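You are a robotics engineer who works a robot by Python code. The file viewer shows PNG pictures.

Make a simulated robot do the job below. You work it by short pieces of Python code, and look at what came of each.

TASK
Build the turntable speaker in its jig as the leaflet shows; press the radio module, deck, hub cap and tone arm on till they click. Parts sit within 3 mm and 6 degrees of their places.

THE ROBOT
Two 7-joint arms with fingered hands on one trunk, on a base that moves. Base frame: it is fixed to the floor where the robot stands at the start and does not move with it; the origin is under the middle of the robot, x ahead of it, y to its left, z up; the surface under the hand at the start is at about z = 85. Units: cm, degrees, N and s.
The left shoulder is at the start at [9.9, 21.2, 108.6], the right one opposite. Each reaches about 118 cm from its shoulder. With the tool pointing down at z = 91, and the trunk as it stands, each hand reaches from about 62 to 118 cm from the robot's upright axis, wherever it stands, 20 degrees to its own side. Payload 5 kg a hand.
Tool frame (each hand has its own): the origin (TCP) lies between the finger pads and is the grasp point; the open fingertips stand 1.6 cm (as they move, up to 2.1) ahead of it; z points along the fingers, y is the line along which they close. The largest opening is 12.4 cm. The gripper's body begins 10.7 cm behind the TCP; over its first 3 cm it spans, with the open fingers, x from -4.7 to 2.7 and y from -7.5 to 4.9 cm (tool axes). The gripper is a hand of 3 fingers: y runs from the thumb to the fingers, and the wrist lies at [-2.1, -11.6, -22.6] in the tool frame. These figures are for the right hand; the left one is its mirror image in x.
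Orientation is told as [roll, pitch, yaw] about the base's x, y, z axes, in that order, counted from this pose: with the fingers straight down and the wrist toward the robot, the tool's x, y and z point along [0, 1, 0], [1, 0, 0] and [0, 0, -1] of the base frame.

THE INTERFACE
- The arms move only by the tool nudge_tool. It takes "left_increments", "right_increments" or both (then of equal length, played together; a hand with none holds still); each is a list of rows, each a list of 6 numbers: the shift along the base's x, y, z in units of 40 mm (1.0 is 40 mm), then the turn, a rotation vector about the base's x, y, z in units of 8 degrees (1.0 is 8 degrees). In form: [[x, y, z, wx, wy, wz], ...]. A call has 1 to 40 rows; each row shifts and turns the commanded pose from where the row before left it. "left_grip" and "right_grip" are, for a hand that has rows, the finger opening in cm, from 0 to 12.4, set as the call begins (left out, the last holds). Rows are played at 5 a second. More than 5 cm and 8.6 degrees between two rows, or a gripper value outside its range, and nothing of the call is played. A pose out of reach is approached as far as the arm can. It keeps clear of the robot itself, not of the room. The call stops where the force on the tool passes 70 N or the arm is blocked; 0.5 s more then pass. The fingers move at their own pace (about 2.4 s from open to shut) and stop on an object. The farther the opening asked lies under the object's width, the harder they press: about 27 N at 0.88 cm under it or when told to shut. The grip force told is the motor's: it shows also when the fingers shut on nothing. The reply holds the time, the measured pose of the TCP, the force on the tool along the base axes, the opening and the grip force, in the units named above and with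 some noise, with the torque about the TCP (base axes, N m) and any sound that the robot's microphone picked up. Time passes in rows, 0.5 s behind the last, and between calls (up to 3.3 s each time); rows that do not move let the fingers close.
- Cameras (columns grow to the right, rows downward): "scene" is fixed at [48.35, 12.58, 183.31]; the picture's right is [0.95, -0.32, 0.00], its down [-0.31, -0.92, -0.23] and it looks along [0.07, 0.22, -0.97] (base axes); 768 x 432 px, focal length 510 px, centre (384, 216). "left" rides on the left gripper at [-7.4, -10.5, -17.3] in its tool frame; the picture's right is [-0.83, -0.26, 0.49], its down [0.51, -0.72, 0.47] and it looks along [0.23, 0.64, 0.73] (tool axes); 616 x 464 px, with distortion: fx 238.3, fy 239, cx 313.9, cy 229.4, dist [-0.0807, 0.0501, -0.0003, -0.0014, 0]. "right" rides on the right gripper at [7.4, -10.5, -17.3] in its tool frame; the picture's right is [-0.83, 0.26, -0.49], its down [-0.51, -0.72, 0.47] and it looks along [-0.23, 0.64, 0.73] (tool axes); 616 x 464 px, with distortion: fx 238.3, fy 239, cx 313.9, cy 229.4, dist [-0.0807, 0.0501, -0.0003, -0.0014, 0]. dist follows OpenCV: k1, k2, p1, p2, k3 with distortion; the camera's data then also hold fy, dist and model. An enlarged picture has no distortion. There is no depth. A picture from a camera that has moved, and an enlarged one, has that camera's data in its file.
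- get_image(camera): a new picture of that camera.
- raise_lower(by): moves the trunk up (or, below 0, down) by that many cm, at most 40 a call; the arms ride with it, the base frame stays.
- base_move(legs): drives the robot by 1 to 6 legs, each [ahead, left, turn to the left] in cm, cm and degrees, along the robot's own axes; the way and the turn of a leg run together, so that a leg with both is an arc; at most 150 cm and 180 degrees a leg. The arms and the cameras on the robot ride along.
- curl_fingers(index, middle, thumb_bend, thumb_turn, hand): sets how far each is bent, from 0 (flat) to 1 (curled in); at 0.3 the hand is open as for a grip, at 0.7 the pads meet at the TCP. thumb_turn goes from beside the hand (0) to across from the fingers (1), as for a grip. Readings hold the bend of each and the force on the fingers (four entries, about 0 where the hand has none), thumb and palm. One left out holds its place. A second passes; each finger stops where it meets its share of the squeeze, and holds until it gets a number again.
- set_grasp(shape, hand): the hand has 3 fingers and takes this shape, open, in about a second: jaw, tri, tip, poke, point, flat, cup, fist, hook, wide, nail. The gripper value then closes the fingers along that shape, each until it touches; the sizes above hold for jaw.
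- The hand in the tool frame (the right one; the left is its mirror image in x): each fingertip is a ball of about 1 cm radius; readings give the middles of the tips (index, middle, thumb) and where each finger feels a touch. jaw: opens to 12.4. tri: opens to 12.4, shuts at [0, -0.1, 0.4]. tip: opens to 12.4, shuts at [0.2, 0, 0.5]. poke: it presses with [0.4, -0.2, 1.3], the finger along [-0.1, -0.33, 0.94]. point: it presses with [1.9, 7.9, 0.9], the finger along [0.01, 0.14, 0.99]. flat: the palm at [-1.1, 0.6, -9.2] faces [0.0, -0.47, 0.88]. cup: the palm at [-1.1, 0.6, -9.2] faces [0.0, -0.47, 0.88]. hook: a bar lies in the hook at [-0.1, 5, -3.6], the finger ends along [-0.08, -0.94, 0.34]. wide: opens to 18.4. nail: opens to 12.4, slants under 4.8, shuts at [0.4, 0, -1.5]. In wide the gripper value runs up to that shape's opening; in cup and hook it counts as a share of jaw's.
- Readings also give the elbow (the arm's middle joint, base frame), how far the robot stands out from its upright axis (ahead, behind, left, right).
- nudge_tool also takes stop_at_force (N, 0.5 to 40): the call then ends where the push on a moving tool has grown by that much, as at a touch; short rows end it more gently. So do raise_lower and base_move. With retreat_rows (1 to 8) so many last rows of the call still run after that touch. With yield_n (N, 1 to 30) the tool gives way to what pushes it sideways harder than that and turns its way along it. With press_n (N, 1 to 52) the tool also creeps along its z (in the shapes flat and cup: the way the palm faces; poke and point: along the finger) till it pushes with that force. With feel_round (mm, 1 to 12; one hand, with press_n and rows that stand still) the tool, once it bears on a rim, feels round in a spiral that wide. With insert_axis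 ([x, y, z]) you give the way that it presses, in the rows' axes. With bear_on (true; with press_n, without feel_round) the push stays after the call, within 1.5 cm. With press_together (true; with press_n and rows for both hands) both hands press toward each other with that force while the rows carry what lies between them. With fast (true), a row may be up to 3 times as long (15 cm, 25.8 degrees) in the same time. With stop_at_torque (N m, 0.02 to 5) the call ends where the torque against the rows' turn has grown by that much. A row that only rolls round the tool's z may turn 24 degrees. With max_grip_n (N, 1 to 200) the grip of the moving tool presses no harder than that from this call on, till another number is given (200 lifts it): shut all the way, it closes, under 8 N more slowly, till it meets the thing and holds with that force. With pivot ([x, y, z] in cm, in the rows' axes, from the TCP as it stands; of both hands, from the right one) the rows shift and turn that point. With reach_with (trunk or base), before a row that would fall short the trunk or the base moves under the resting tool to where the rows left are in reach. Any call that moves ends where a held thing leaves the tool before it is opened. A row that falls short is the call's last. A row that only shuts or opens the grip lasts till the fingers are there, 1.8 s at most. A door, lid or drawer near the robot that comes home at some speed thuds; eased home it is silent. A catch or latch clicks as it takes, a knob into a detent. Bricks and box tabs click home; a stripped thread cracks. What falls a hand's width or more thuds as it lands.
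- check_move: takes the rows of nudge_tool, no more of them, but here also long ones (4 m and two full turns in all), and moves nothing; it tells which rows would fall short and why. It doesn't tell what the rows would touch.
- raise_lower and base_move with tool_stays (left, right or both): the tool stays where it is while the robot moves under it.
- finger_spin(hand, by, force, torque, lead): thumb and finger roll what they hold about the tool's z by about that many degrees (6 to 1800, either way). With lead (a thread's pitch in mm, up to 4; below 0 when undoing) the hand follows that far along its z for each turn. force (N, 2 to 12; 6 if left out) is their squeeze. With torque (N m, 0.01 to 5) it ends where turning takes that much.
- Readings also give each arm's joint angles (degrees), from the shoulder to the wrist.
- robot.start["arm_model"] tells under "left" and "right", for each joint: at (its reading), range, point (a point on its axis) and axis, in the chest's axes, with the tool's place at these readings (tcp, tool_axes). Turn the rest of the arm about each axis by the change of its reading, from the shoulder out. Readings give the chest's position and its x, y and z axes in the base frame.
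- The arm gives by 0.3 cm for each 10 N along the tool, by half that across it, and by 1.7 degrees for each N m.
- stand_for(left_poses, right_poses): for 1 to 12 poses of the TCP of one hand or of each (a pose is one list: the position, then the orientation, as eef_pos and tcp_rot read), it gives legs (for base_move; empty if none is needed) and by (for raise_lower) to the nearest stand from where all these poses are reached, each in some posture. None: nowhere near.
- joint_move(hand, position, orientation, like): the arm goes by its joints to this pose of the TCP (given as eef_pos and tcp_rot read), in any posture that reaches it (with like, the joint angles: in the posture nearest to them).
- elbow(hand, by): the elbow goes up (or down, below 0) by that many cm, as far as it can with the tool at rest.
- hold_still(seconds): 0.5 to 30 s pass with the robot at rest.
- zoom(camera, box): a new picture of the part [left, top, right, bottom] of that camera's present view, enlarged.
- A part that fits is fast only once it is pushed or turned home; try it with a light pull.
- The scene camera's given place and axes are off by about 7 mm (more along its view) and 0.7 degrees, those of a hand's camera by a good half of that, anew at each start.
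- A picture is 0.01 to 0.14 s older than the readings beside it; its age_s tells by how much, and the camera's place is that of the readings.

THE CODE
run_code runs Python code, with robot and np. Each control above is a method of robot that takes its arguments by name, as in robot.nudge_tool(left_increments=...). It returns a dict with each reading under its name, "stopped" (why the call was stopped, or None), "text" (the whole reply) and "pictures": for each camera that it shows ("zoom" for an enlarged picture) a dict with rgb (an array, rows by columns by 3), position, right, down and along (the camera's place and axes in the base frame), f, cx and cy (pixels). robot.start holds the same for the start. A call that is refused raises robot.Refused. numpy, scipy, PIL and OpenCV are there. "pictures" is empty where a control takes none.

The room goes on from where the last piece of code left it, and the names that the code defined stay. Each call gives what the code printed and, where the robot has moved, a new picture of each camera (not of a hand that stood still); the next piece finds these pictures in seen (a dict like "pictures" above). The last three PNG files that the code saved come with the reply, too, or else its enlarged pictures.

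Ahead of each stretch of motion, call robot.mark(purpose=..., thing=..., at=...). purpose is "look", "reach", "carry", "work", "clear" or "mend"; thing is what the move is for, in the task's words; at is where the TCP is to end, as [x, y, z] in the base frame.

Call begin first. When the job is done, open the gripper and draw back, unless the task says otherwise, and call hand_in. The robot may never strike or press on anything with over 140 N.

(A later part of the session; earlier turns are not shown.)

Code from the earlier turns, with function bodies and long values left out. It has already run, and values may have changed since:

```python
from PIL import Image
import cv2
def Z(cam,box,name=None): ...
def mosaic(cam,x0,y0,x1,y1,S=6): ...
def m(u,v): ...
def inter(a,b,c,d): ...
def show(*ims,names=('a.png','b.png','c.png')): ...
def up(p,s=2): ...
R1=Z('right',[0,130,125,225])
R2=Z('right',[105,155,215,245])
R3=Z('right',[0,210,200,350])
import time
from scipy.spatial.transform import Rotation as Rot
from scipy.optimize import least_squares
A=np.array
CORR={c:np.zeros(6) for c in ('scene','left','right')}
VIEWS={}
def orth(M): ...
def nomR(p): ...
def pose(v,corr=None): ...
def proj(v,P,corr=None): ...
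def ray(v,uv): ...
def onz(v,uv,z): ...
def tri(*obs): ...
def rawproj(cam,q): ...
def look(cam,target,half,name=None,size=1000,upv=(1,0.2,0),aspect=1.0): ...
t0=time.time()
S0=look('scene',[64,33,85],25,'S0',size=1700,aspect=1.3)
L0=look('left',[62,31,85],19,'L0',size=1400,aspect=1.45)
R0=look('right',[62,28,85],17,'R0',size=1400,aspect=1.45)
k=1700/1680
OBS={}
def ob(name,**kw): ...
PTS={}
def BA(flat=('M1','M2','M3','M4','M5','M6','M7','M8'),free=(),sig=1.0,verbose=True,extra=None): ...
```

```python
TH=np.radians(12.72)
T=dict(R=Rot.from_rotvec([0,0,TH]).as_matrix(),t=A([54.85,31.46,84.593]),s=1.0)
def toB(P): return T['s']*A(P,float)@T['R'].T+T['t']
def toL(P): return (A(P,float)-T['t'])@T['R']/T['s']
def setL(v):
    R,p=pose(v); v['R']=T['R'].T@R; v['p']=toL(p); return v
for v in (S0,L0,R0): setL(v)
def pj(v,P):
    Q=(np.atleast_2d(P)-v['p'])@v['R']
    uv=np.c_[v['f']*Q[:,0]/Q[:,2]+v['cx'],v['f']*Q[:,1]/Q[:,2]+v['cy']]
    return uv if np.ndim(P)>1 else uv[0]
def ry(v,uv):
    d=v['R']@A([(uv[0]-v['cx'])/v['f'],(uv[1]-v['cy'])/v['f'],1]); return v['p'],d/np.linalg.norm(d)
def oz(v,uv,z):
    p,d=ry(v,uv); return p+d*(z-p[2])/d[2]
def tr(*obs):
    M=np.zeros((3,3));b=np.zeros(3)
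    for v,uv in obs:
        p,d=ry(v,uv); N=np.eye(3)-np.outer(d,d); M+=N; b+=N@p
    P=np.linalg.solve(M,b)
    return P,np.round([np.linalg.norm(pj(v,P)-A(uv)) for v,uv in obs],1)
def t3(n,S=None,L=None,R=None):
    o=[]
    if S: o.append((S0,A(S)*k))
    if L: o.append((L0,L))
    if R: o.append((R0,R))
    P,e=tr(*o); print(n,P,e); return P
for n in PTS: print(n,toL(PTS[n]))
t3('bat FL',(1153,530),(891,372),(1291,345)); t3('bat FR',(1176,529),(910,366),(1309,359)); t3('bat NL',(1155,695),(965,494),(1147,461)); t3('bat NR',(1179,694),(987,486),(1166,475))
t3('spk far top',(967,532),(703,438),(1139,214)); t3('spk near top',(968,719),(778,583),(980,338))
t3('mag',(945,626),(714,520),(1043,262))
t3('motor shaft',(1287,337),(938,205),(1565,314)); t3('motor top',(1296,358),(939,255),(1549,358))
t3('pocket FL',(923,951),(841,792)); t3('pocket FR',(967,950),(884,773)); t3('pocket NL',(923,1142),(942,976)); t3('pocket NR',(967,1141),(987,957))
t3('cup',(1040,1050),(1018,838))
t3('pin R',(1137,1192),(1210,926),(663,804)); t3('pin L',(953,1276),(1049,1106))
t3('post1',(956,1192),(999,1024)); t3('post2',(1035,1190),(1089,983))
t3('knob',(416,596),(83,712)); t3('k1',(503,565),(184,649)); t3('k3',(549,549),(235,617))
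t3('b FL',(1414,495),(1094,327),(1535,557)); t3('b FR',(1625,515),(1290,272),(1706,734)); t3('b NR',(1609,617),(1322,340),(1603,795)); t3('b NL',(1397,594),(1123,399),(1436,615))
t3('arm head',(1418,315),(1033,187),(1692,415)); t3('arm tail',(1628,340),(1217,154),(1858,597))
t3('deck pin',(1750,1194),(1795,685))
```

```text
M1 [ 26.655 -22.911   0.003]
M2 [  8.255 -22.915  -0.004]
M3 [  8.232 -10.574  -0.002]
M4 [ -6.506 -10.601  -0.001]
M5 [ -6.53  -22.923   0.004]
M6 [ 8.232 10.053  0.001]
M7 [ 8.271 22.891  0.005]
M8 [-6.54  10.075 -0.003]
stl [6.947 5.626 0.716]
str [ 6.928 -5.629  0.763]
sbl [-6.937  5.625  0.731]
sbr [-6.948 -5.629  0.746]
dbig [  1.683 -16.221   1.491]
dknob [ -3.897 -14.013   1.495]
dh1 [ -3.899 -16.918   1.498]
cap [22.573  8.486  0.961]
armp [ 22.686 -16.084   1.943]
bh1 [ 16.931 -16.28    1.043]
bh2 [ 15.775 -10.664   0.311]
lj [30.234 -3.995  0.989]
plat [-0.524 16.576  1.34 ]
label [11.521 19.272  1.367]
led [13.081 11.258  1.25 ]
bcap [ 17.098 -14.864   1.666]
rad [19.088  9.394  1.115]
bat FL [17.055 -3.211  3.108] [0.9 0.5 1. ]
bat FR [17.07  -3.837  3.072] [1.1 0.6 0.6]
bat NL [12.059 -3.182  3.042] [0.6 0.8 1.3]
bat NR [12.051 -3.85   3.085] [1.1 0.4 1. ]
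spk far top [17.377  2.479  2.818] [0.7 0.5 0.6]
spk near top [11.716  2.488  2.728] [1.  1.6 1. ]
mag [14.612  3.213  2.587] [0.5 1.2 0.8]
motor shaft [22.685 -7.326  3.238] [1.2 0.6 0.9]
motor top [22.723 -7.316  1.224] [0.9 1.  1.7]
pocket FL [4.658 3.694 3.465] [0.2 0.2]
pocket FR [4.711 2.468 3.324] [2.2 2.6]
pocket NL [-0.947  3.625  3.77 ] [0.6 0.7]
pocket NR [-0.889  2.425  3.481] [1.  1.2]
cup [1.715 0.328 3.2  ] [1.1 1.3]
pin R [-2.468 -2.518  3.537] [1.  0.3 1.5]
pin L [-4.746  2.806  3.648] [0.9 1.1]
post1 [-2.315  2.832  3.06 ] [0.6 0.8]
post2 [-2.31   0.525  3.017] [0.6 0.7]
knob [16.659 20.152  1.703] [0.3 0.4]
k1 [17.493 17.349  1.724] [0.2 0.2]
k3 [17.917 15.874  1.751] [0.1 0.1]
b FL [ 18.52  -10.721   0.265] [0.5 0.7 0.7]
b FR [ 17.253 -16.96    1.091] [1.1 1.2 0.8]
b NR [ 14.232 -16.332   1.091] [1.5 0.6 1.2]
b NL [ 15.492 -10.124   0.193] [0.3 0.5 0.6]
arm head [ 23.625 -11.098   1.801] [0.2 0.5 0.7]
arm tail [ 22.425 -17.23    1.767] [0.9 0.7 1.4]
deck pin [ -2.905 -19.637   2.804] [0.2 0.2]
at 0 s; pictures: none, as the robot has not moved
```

```python
def circ(c,r,n=48,a0=0,a1=360):
    a=np.radians(np.linspace(a0,a1,n)); return np.c_[c[0]+r*np.cos(a),c[1]+r*np.sin(a),np.full(n,c[2])]
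def seg(p,q,n=None,trim=0.08):
    p=A(p,float);q=A(q,float); n=n or 12
    t=np.linspace(trim,1-trim,n)[:,None]; return p+(q-p)*t
def rect(u0,u1,v0,v1,z,n=12,sides='NFLR',trim=0.08):
    d={'N':seg([u0,v0,z],[u0,v1,z],n,trim),'F':seg([u1,v0,z],[u1,v1,z],n,trim),'R':seg([u0,v0,z],[u1,v0,z],n,trim),'L':seg([u0,v1,z],[u1,v1,z],n,trim)}
    return [d[s] for s in sides]
def rrect(a,b,r,z,n=20,c=(0,0)):
    o=[seg([a,-b+r,z],[a,b-r,z],n,0),seg([-a,-b+r,z],[-a,b-r,z],n,0),seg([-a+r,b,z],[a-r,b,z],n,0),seg([-a+r,-b,z],[a-r,-b,z],n,0)]
    for su,sv,a0 in ((1,1,0),(-1,1,90),(-1,-1,180),(1,-1,270)): o.append(circ([su*(a-r),sv*(b-r),z],r,6,a0+10,a0+80))
    return [x+A([c[0],c[1],0]) for x in o]
def xf(curves,x):
    """x: u,v,h, yaw, (rot about u, rot about v) deg"""
    R=Rm(x); return [c@R.T+A(x[:3]) for c in curves]
def Rm(x):
    R=Rot.from_rotvec([0,0,np.radians(x[3])]).as_matrix()
    if len(x)>4: R=Rot.from_rotvec(np.radians([x[4],x[5],0])).as_matrix()@R
    return R
def smooth(v):
    if 'sm' not in v: v['sm']=cv2.GaussianBlur(np.sqrt(v['rgb'].astype(np.float32))*16,(0,0),0.8)
    return v['sm']
def findedges(v,curves,rad,thr=2.0):
    uv=[];nn=[]
    for c in curves:
        q=pj(v,c); t=np.gradient(q,axis=0); t/=np.linalg.norm(t,axis=1,keepdims=True)+1e-9
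        uv.append(q); nn.append(np.c_[-t[:,1],t[:,0]])
    uv=np.vstack(uv); nn=np.vstack(nn); tt=np.c_[nn[:,1],-nn[:,0]]
    s=np.arange(-rad-1,rad+1.01,0.5); im=smooth(v); prof=0
    for o in (-2,-1,0,1,2):
        X=uv[:,None,:]+nn[:,None,:]*s[None,:,None]+tt[:,None,:]*o-0.5
        prof=prof+cv2.remap(im,X[...,0].astype(np.float32),X[...,1].astype(np.float32),cv2.INTER_LINEAR)/5
    g=np.linalg.norm(prof[:,2:]-prof[:,:-2],axis=2); s=s[1:-1]
    pk=np.zeros_like(g,bool); pk[:,1:-1]=(g[:,1:-1]>=g[:,:-2])&(g[:,1:-1]>g[:,2:])
    sc=np.where(pk,np.sqrt(g)*np.exp(-0.5*(s/(rad*0.9))**2),0); i=np.clip(sc.argmax(1),1,len(s)-2); r=np.arange(len(i))
    a,b,c=g[r,i-1],g[r,i],g[r,i+1]; off=s[i]+0.5*np.clip(0.5*(a-c)/(a-2*b+c-1e-9),-1,1)
    h,w=im.shape[:2]
    ok=(sc.max(1)>0)&(b>thr)&(uv[:,0]>rad+3)&(uv[:,0]<w-rad-3)&(uv[:,1]>rad+3)&(uv[:,1]<h-rad-3)&(prof.sum(2).min(1)>3)
    if 'mask' in v:
        ii=np.clip(uv.astype(int),0,[w-1,h-1]); ok&=v['mask'][ii[:,1],ii[:,0]]>0
    return uv+nn*off[:,None],nn,ok
def efit(model,x0,views,sig,rads=(5,3,2,2),thr=2.0,pr=True):
    """model(x,view)->curves"""
    x0=A(x0,float); x=x0.copy(); sig=np.broadcast_to(A(sig,float),x.shape)+1e-7
    for rad in rads:
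        E=[]
        for v in views:
            cs=model(x,v); E.append(findedges(v,cs,rad,thr) if len(cs) else None)
        def res(y):
            xx=x0+y*sig; r=[]
            for v,e in zip(views,E):
                if e is None: continue
                q=pj(v,np.vstack(model(xx,v))); r.append((((q-e[0])*e[1]).sum(1))[e[2]])
            return np.r_[np.concatenate(r),y*0.7]
        s=least_squares(res,(x-x0)/sig,loss='cauchy',f_scale=max(0.7,rad/3)); x=x0+s.x*sig
    r=res(s.x)[:-len(x)]; sd=np.sqrt(np.diag(np.linalg.inv(s.jac.T@s.jac+1e-9*np.eye(len(x)))))*sig
    if pr: print(np.round(x,3),'| n',[int(e[2].sum()) for e in E if e],'of',[len(e[2]) for e in E if e],'med',np.round(np.median(abs(r)),2),'sd',np.round(sd,3))
    return x
def crop(v,c,half,curves=(),size=600,pts=(),col=(0,255,0),grid=False,gamma=1.0):
    q=pj(v,A(c,float)); D=np.linalg.norm(A(c)-v['p']); hp=half*v['f']/D; s=size/2/hp
    o=q-hp
    M=A([[s,0,(0.5-o[0])*s-0.5],[0,s,(0.5-o[1])*s-0.5]])
    im=cv2.warpAffine(v['rgb'],M,(size,size),flags=cv2.INTER_CUBIC)
    if gamma!=1: im=(255*(im/255.)**gamma).astype(np.uint8)
    for cu in curves:
        for p in (pj(v,cu)-o)*s-0.5: cv2.circle(im,(int(p[0]*16),int(p[1]*16)),14,col,-1,cv2.LINE_AA,4)
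    for p in pts:
        p=(pj(v,A(p,float))-o)*s-0.5; cv2.drawMarker(im,(int(round(p[0])),int(round(p[1]))),(255,0,0),cv2.MARKER_CROSS,9,1)
    cv_=dict(v); cv_.pop('sm',None); cv_.pop('mask',None); cv_.update(rgb=im,f=v['f']*s,cx=(v['cx']-o[0])*s,cy=(v['cy']-o[1])*s)
    return cv_
NP=[0]
def out(*rows):
    for r in rows:
        r=r if isinstance(r,(list,tuple)) else [r]
        NP[0]+=1
        Image.fromarray(np.hstack([x['rgb'] if isinstance(x,dict) else x for x in r])).save(f'v{NP[0]}.png')
def over(model,x,views,c,half,size=600,**kw): return [crop(v,c,half,model(x,v),size,**kw) for v in views]
out([crop(v,[0,0,2.5],6.8,size=950) for v in (S0,L0)])
CS,CL=[crop(v,[0,0,2.5],6.8,size=950) for v in (S0,L0)]
```

```text
at 0 s; pictures: v1.png
```

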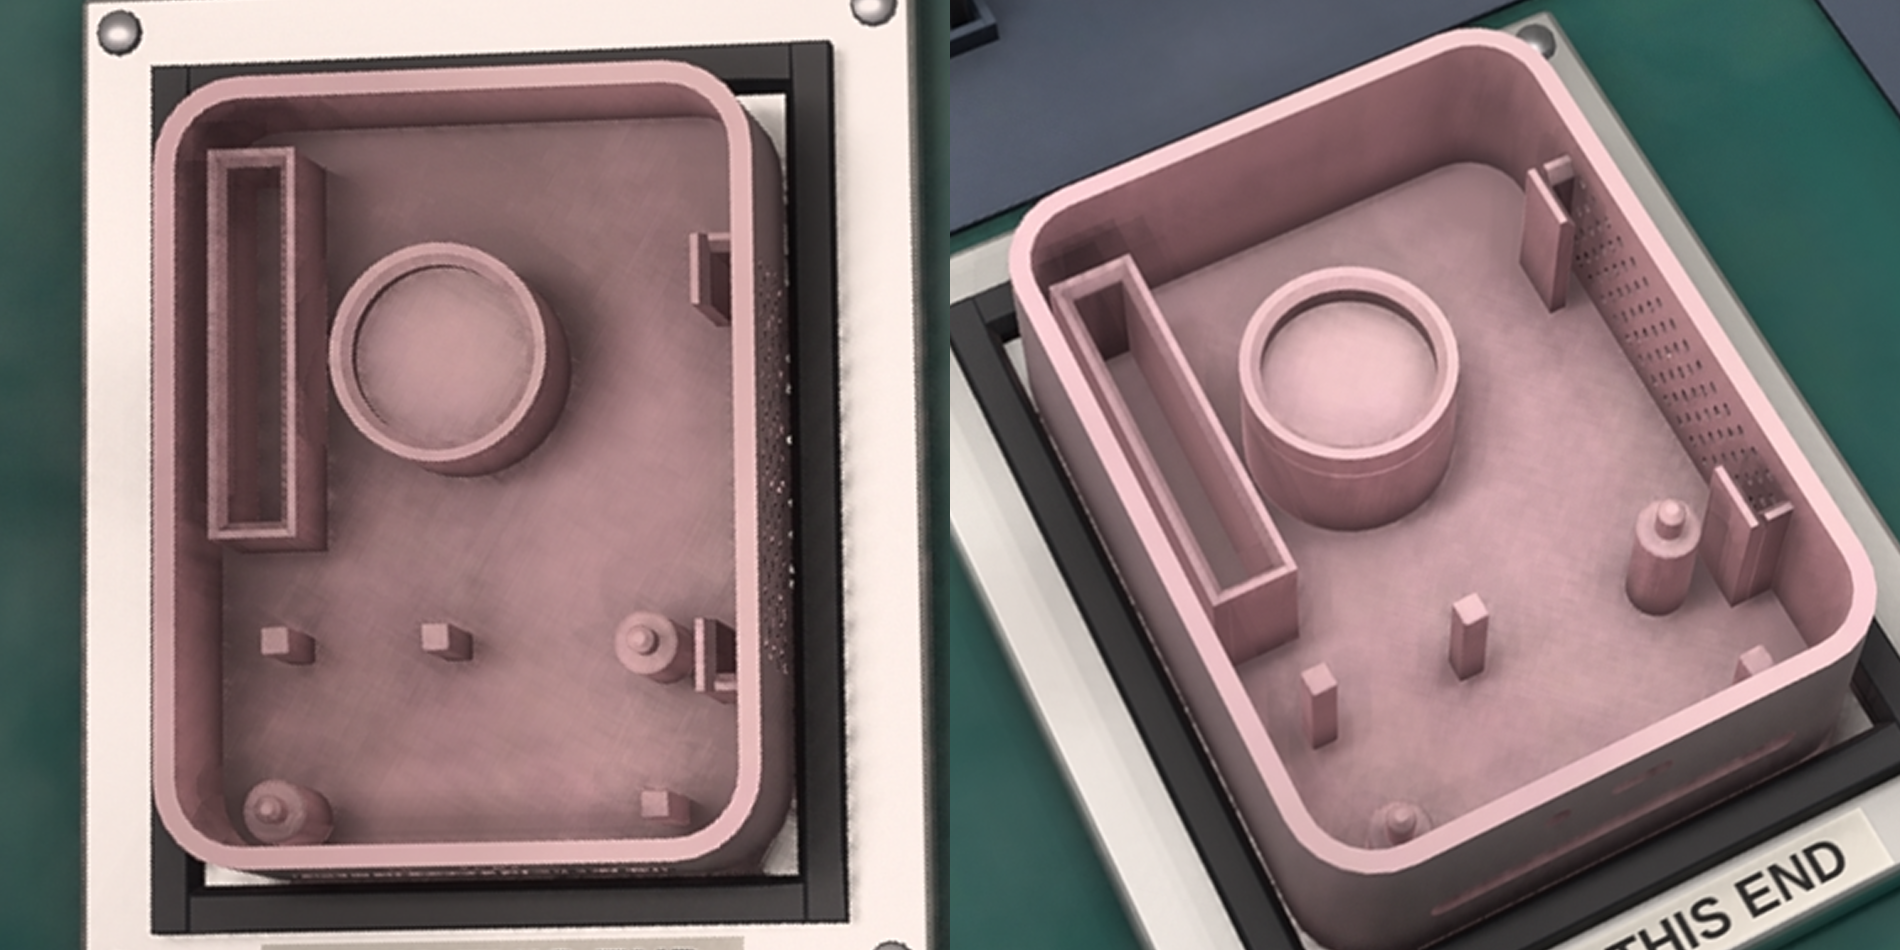

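```python
def t2(n,a,b):
    P,e=tr((CS,a),(CL,(b[0]-950,b[1]))); print(n,P,e); return P
t2('pk FL',(208,151),(1051,286)); t2('pk FR',(293,148),(1129,256)); t2('pk NR',(296,535),(1297,570)); t2('pk NL',(209,538),(1213,603))
t2('floor NR',(328,549),(1298,636))
t2('cup',(437,351),(1349,362))
t2('post1',(272,638),(1319,678)); t2('post2',(434,635),(1469,608))
t2('pinR top',(639,637),(1670,511)); t2('pinR sh',(644,642),(1665,530)); t2('pinL top',(267,807),(1402,817))
t2('post3',(654,802),(1756,660))
t2('slotF a',(694,234),(1533,171)); t2('slotF b',(695,303),(1564,222)); t2('slotN a',(699,619),(1718,469));t2('slotN b',(700,689),(1753,523))
t2('slotN end',(716,685),(1765,514)); t2('slotF end',(711,237),(1549,166))
t2('blk FL',(151,67),(950,304))
for uv in [(154,450),(175,450),(735,450),(756,450),(450,68),(450,89),(450,866),(450,845)]:
    print(uv,oz(CS,uv,4.5))
for uv in [(1250,106),(1250,126),(1700,283),(1680,283),(1600,800),(1600,775),(1150,570),(1175,570)]:
    print(uv,oz(CL,(uv[0]-950,uv[1]),4.5))
```

```text
pk FL [4.664 3.682 3.465] [0.2 0.2]
pk FR [4.675 2.453 3.382] [0.1 0.1]
pk NR [-0.872  2.44   3.321] [0. 0.]
pk NL [-0.88   3.686  3.455] [1.4 1.4]
floor NR [-0.854  2.432  1.082] [0.5 0.5]
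cup [1.682 0.375 3.386] [0.1 0.1]
post1 [-2.315  2.832  3.077] [1.2 1.2]
post2 [-2.304  0.519  3.019] [0.5 0.5]
pinR top [-2.45  -2.498  3.546] [0.3 0.3]
pinR sh [-2.467 -2.478  2.992] [1. 1.]
pinL top [-4.722  2.81   3.584] [0.6 0.7]
post3 [-4.713 -2.6    3.036] [0.7 0.8]
slotF a [ 3.183 -3.386  3.72 ] [0.3 0.3]
slotF b [ 2.21  -3.38   3.706] [0.2 0.2]
slotN a [-2.233 -3.37   3.671] [0.1 0.1]
slotN b [-3.197 -3.369  3.73 ] [1.4 1.5]
slotN end [-3.145 -3.593  3.711] [1.4 1.4]
slotF end [ 3.132 -3.629  3.755] [0.1 0.1]
blk FL [6.203 4.902 1.555] [4.3 4.2]
(154, 450) [0.262 4.236 4.5  ]
(175, 450) [0.253 3.933 4.5  ]
(735, 450) [ 0.026 -4.03   4.5  ]
(756, 450) [ 0.017 -4.325  4.5  ]
(450, 68) [ 5.559 -0.046  4.5  ]
(450, 89) [ 5.258 -0.043  4.5  ]
(450, 866) [-5.635  0.039  4.5  ]
(450, 845) [-5.347  0.036  4.5  ]
(1250, 106) [5.578 0.048 4.5  ]
(1250, 126) [5.262 0.199 4.5  ]
(1700, 283) [ 0.075 -4.325  4.5  ]
(1680, 283) [ 0.199 -4.073  4.5  ]
(1600, 800) [-5.945  0.63   4.5  ]
(1600, 775) [-5.654  0.468  4.5  ]
(1150, 570) [-0.513  4.415  4.5  ]
(1175, 570) [-0.66   4.119  4.5  ]
at 0 s; pictures: none, as the robot has not moved
```

```python
def m_rim(x,v): return xf(rrect(x[4],x[5],x[7],0)+rrect(x[4]-x[6],x[5]-x[6],x[7]-x[6],0),x[:4])
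xr=efit(m_rim,[-0.03,-0.05,4.55,0,5.6,4.28,0.3,1.3],[S0,L0,R0],[.2,.2,.3,1,.1,.1,.05,.3],rads=(5,4,3,2,2))
def m_pk(x,v): return rect(x[0],x[1],x[2],x[3],x[4],14)
xp=efit(m_pk,[-0.875,4.67,2.445,3.685,3.4],[S0,L0],.1,rads=(2,2,1.5))
def m_c(x,v): return [circ(x[:3],x[3])]
xc=efit(m_c,[1.68,0.375,3.39,1.52],[S0,L0],.1,rads=(2,2,1.5))
def m_all(x,v): return m_rim(xr,v)+m_pk(xp,v)+m_c(xc,v)+[circ(xc[:3],1.32)]
out(over(m_all,0,[S0,L0],[0,0,2.5],6.8,900))
out([crop(v,[14.6,2.8,1.5],3.6,size=640,gamma=0.6) for v in (S0,L0,R0)],[crop(v,[14.6,-3.5,1.5],3.6,size=640,gamma=0.7) for v in (S0,L0,R0)])
```

```text
[-0.013  0.001  4.318  0.004  5.602  4.305  0.313  1.297] | n [208, 207, 95] of [208, 208, 208] med 0.19 sd [0.003 0.002 0.006 0.035 0.003 0.003 0.003 0.011]
[-0.899  4.692  2.434  3.704  3.41 ] | n [56, 56] of [56, 56] med 0.14 sd [0.007 0.008 0.006 0.005 0.015]
[1.678 0.373 3.412 1.561] | n [48, 48] of [48, 48] med 0.15 sd [0.007 0.004 0.015 0.003]
at 0 s; pictures: v2.png, v3.png, v4.png
```

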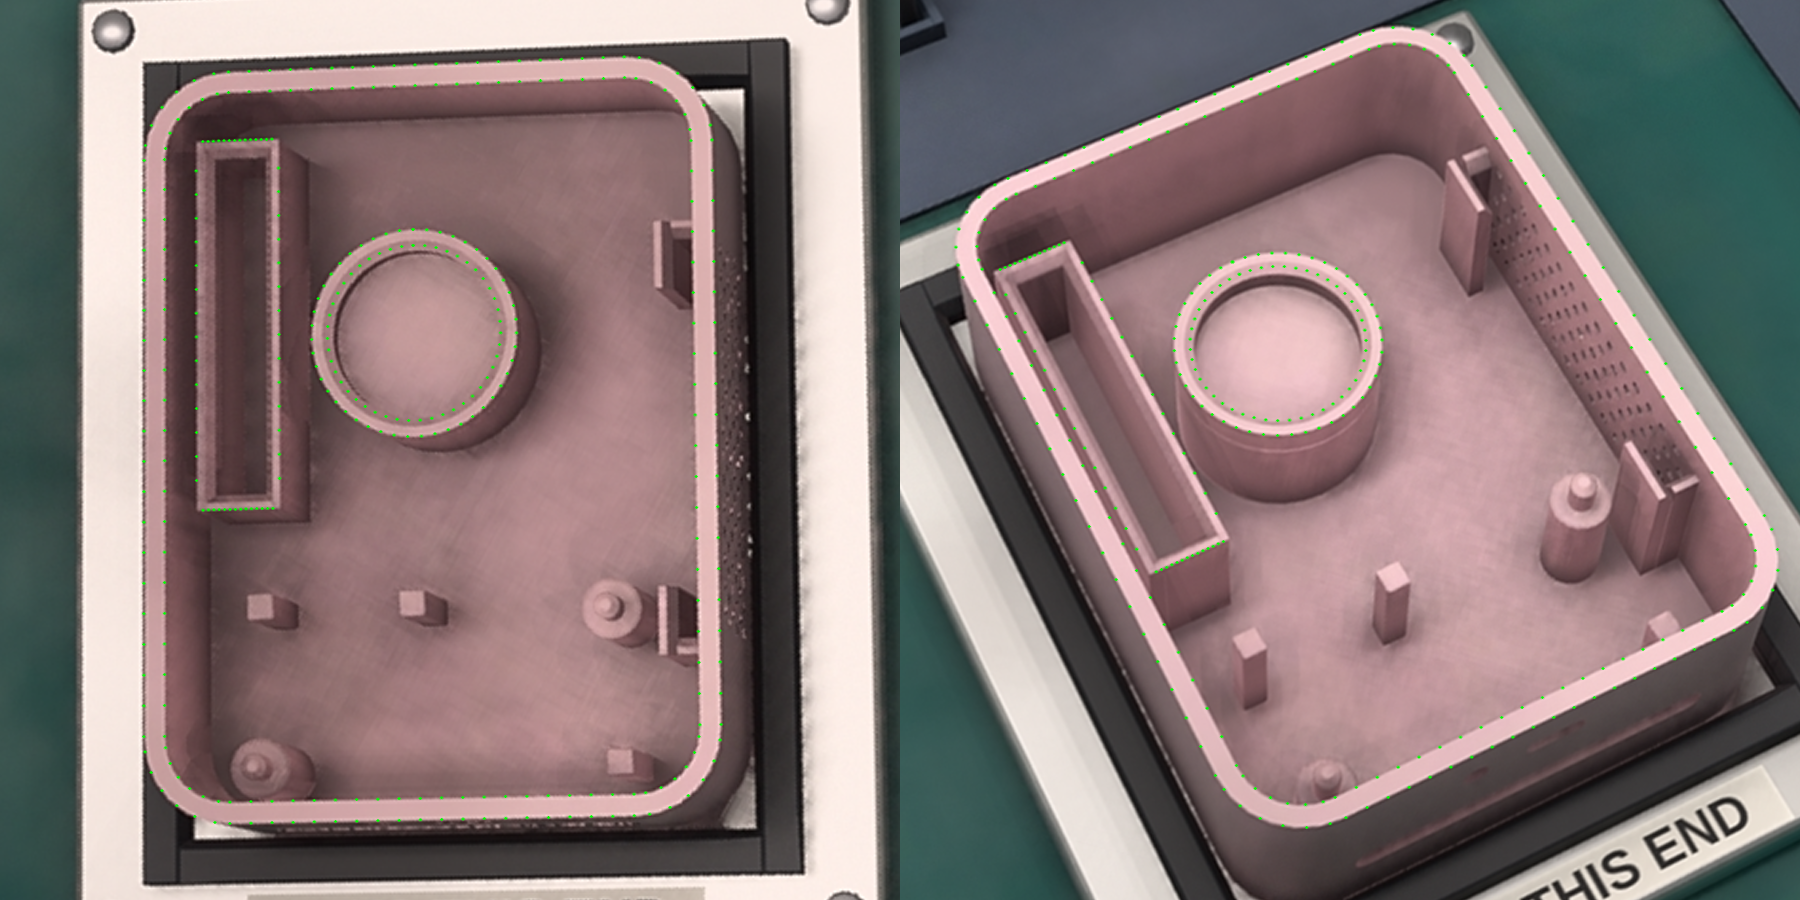

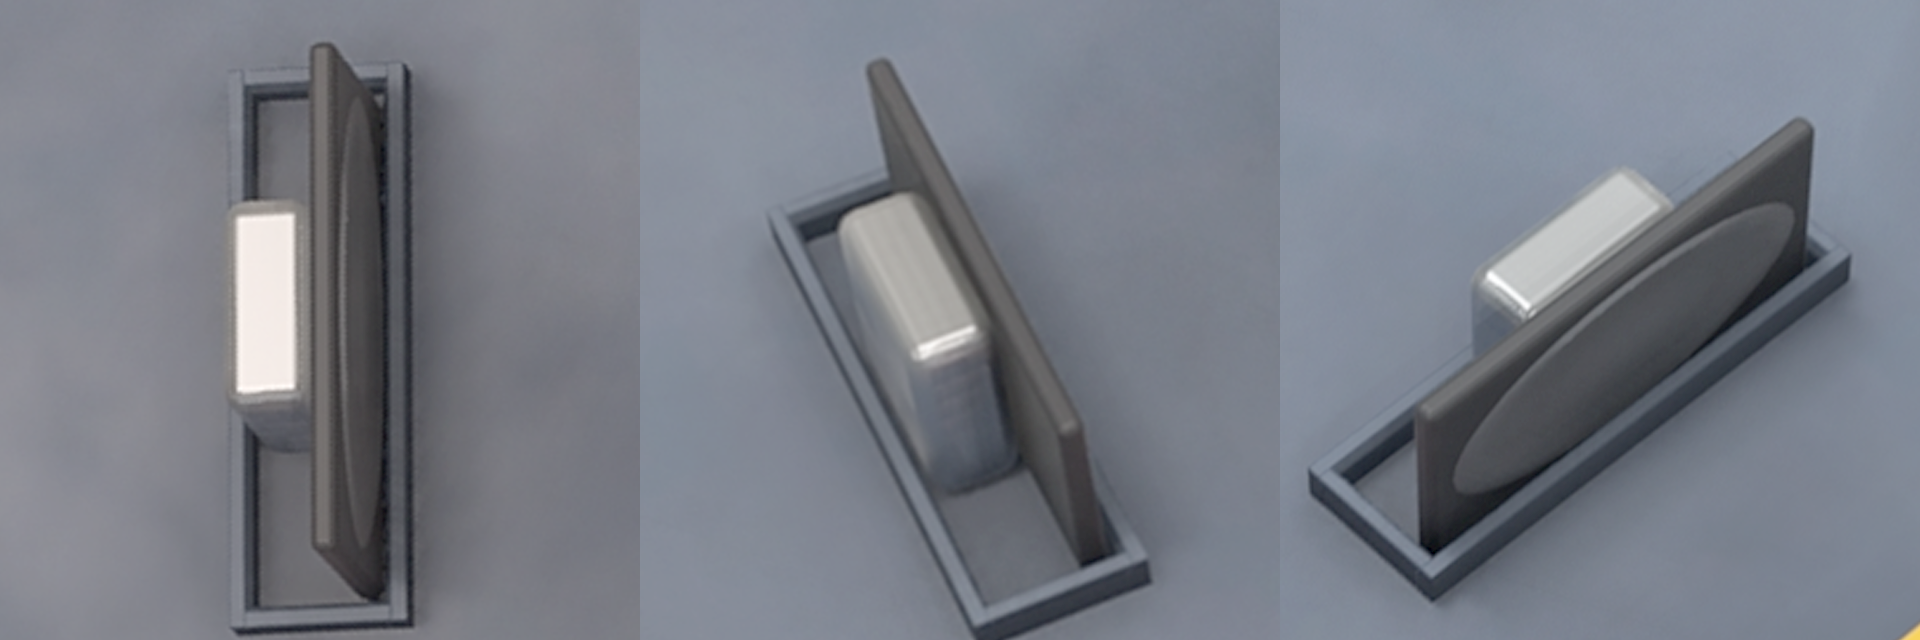

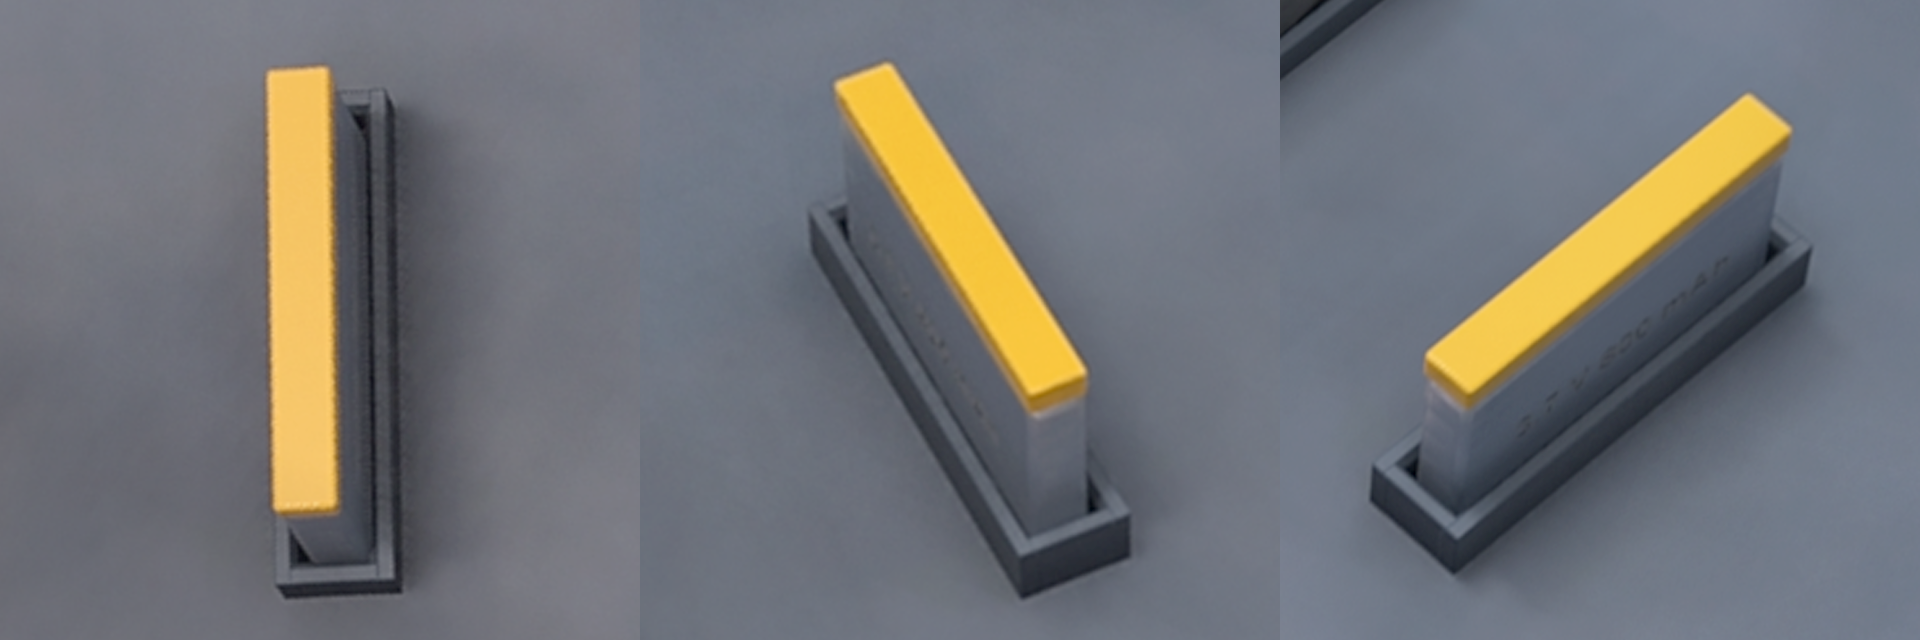

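```python
CB=[crop(v,[16.3,-13.6,0.7],4.0,size=660,gamma=0.7) for v in (S0,L0,R0)]
CM=[crop(v,[22.7,-7.3,1.5],2.4,size=400,gamma=0.8) for v in (S0,L0,R0)]
CK=[crop(v,[17.3,18,1],3.3,size=400) for v in (S0,L0)]
CA=[crop(v,[23,-14.2,1.3],3.7,size=660) for v in (S0,L0,R0)]
out(CB,CM+CK,CA)
```

```text
at 0 s; pictures: v5.png, v6.png, v7.png
```

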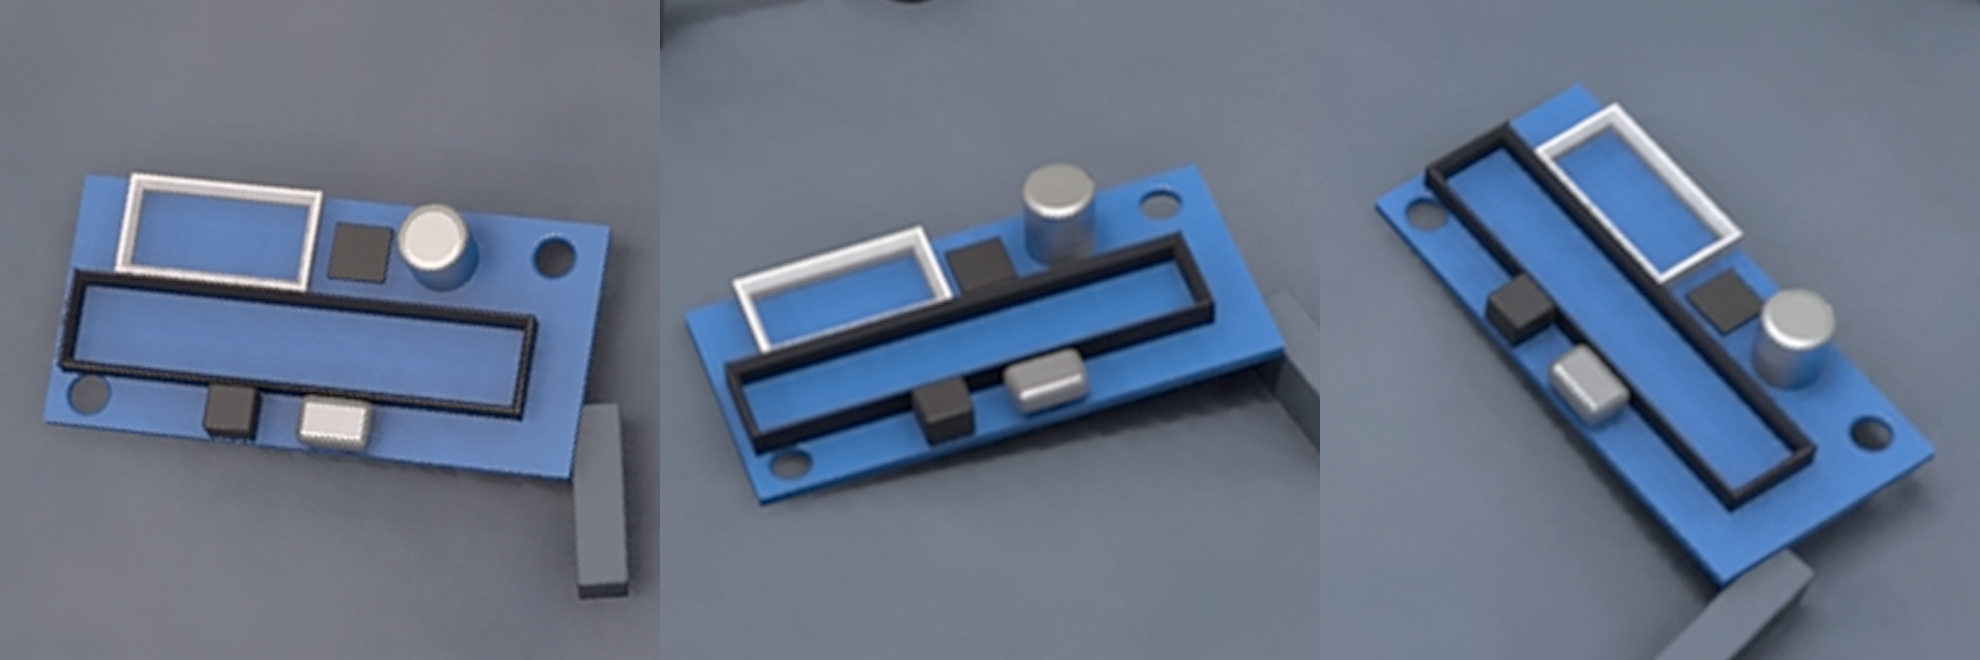

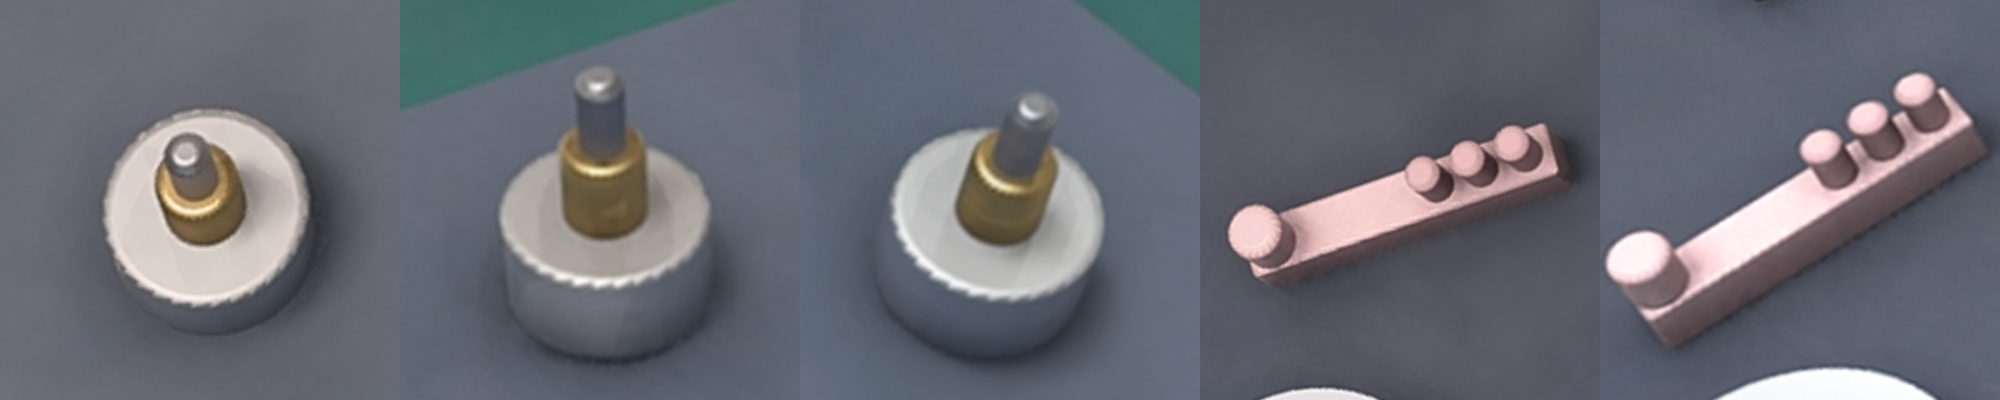

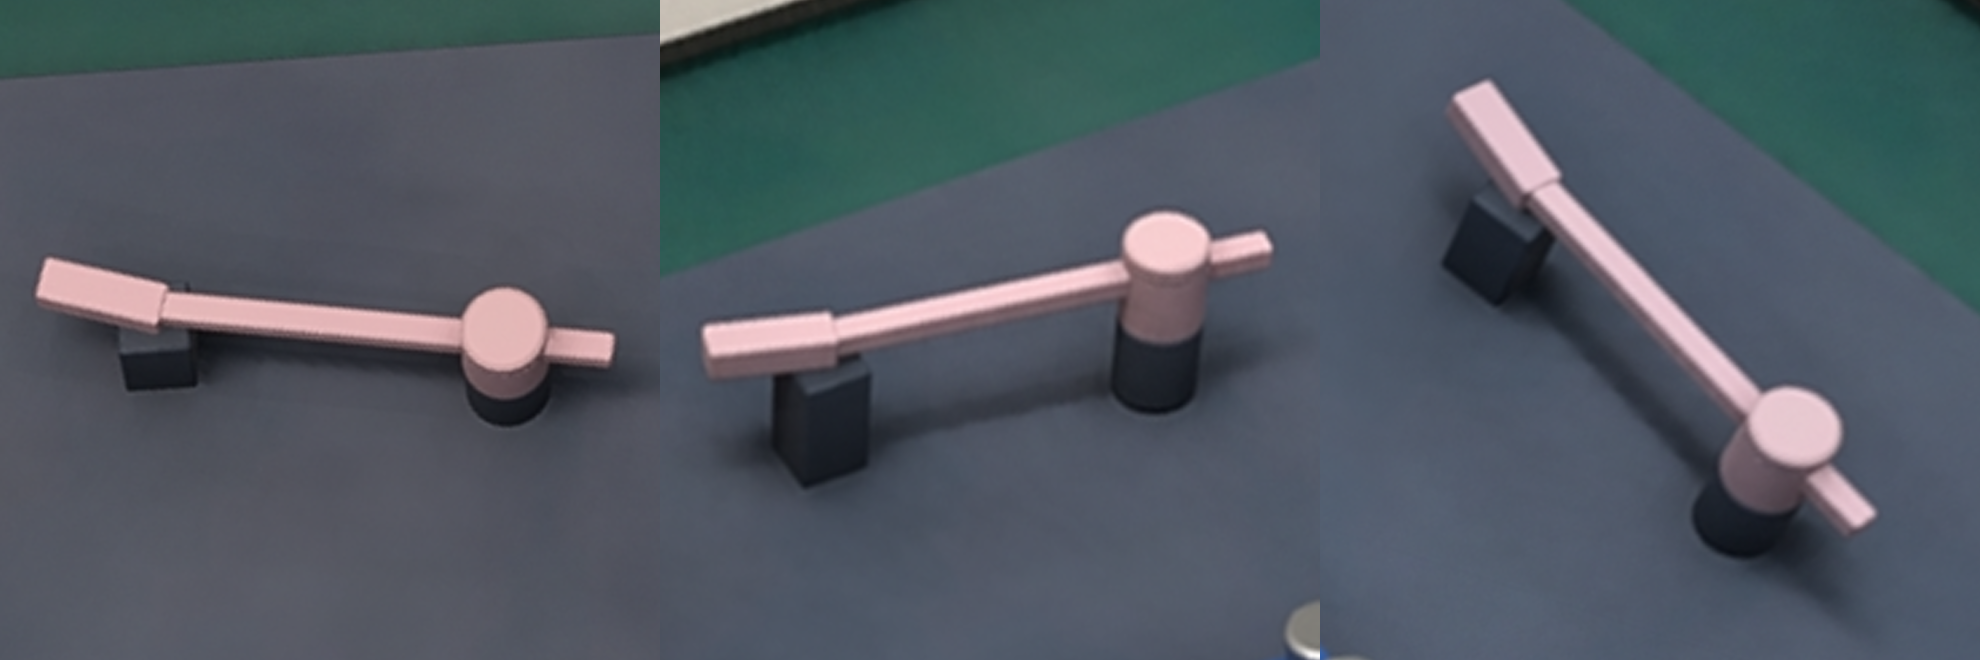

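```python
def tq(n,C,*uvs):
    w=C[0]['rgb'].shape[1]
    P,e=tr(*[(C[int(u//w)],(u%w,v_)) for u,v_ in uvs]); print(n,P,e); return P
V0=[S0,L0,R0]
# board
def m_b0(x,v): return xf(rect(-x[6],x[6],-x[7],x[7],0,14),x[:6])
xb=efit(m_b0,[16.37,-13.53,0.66,-11.4,-7.7,-1.5,1.55,3.2],V0,[.1,.1,.1,2,2,2,.05,.05],rads=(3,2,2))
def inb(P): return (P-xb[:3])@Rm(xb[:6])
for n,uv in dict(hR=[(553,258),(1160,203),(1870,433)],hL=[(89,394),(790,464),(1425,214)],cap=[(434,237),(1058,188),(1798,317)],
  wFL=[(132,174),(734,280),(1618,103)],wFR=[(322,191),(922,226),(1743,234)],wNR=[(306,290),(953,297),(1662,282)],wNL=[(115,271),(763,353),(1536,153)],
  kFL=[(77,269),(725,363),(1507,122)],kFR=[(536,317),(1181,233),(1816,449)],kNR=[(520,415),(1214,305),(1733,503)],kNL=[(61,366),(756,439),(1425,170)],
  usb=[(332,421),(1045,370),(1587,380)],jack=[(228,411),(941,400),(1518,302)],blk=[(620,404),(1813,572)],blkN=[(579,584),(1565*0+1320+0,0)][:1]*0+[(360,252),(980,266),(1724,300)]).items():
    P=tq(n,CB,*uv); print('    in board',inb(P))
def m_disc(x,v): return [circ(x[:3],x[3],60)]
print('platter'); xpl=efit(m_disc,[-0.524,16.576,1.34,4.45],[S0,L0],[.1,.1,.3,.2],rads=(6,4,2,2))
print('platter recess'); efit(m_disc,[-0.524,16.576,1.34,2.6],[S0,L0],[.1,.1,.3,.2],rads=(6,4,2,2))
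print('label'); xla=efit(m_disc,[11.52,19.27,1.2,2.55],[S0,L0],[.1,.1,.3,.2],rads=(6,4,2,2))
print('led'); xle=efit(m_disc,[13.08,11.258,1.15,2.5],[S0,L0],[.1,.1,.3,.2],rads=(6,4,2,2))
print('motor'); xmo=efit(m_disc,[22.7,-7.32,1.2,1.22],V0,[.1,.1,.3,.2],rads=(3,2,2))
def m_dk(x,v): return xf(rrect(x[4],x[5],x[6],0),x[:4])
print('deck'); xdk=efit(m_dk,[0,-16.6,1.5,0,5.6,4.3,1.3],V0,[.2,.2,.2,1,.1,.1,.2],rads=(6,4,2,2))
print('deck ring'); xdr=efit(m_disc,[1.68,-16.22,1.85,2.95],V0,[.1,.1,.3,.2],rads=(4,3,2))
print('deck hole'); efit(m_disc,[1.68,-16.22,1.5,0.58],V0,[.1,.1,.3,.2],rads=(3,2))
CD=[crop(v,[0,-16.6,1.3],6.8,size=660) for v in V0]
CR=[crop(v,[19.1,9.4,0.6],1.6,size=330) for v in V0]+[crop(v,[22.57,8.49,0.5],1.6,size=330) for v in V0]
CP=[crop(L0,[13.08,11.26,1],3.4,size=500),crop(L0,[11.52,19.27,1],3.4,size=500),crop(L0,[-0.5,16.6,1],5,size=500),crop(R0,[22.7,-2,0.5],1.5,size=500,gamma=0.6)]
out(CD,CR,CP)
```

```text
[ 16.378 -13.531   0.68  -11.327  -6.946   1.334   1.565   3.218] | n [56, 55, 54] of [56, 56, 56] med 0.25 sd [0.008 0.004 0.011 0.163 0.247 0.583 0.01  0.004]
hR [ 16.945 -16.278   1.03 ] [0.3 0.5 0.8]
    in board [ 1.096 -2.606  0.029]
hL [ 15.767 -10.655   0.312] [1.3 0.7 1.2]
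    in board [-1.165  2.725 -0.032]
cap [ 17.09  -14.876   1.741] [2.1 1.  1.5]
    in board [ 0.963 -1.301  0.907]
wFL [ 18.398 -11.296   0.666] [1.1 0.3 1.3]
    in board [1.542 2.571 0.304]
wFR [ 17.943 -13.571   0.961] [0.9 0.7 0.7]
    in board [1.543 0.232 0.31 ]
wNR [ 16.746 -13.333   0.956] [0.8 0.5 0.3]
    in board [0.322 0.231 0.307]
wNL [ 17.206 -11.058   0.618] [1.  1.5 1.7]
    in board [0.326 2.576 0.257]
kFL [ 17.246 -10.571   0.652] [1.7 0.9 1. ]
    in board [0.27  3.053 0.35 ]
kFR [ 16.146 -16.043   1.344] [1.1 0.2 1. ]
    in board [ 0.266 -2.571  0.35 ]
kNR [ 14.978 -15.815   1.285] [0.7 2.3 2. ]
    in board [-0.923 -2.569  0.292]
kNL [ 16.05  -10.339   0.615] [2.1 0.5 1.8]
    in board [-0.948  3.051  0.314]
usb [ 15.061 -13.602   1.132] [0.1 3.  3. ]
    in board [-1.277 -0.381  0.41 ]
jack [ 15.294 -12.358   1.012] [1.3 2.1 1. ]
    in board [-1.293  0.889  0.446]
blk [ 15.117 -16.977   0.982] [1.8 1.9]
    in board [-0.56  -3.636 -0.146]
blkN [ 17.21  -13.972   0.777] [2.1 0.4 2.2]
    in board [ 0.902 -0.279  0.063]
platter
[-0.468 16.761  0.839  4.63 ] | n [60, 32] of [60, 60] med 0.2 sd [0.008 0.01  0.029 0.005]
platter recess
[-0.522 16.578  1.458  2.671] | n [60, 60] of [60, 60] med 0.15 sd [0.007 0.006 0.02  0.003]
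label
[11.54  19.288  1.281  2.624] | n [60, 60] of [60, 60] med 0.11 sd [0.009 0.006 0.016 0.003]
led
[13.055 11.255  1.252  2.525] | n [60, 60] of [60, 60] med 0.16 sd [0.008 0.005 0.015 0.003]
motor
[22.684 -7.345  1.291  1.209] | n [60, 54, 57] of [60, 60, 60] med 0.15 sd [0.007 0.004 0.011 0.003]
deck
[ -0.011 -16.608   1.46    0.      5.605   4.307   1.306] | n [104, 104, 80] of [104, 104, 104] med 0.14 sd [0.003 0.003 0.007 0.047 0.003 0.003 0.014]
deck ring
[  1.683 -16.234   1.904   2.965] | n [60, 60, 60] of [60, 60, 60] med 0.13 sd [0.004 0.003 0.009 0.002]
deck hole
[  1.68  -16.233   1.516   0.586] | n [60, 60, 60] of [60, 60, 60] med 0.18 sd [0.004 0.003 0.009 0.002]
at 0 s; pictures: v8.png, v9.png, v10.png
```

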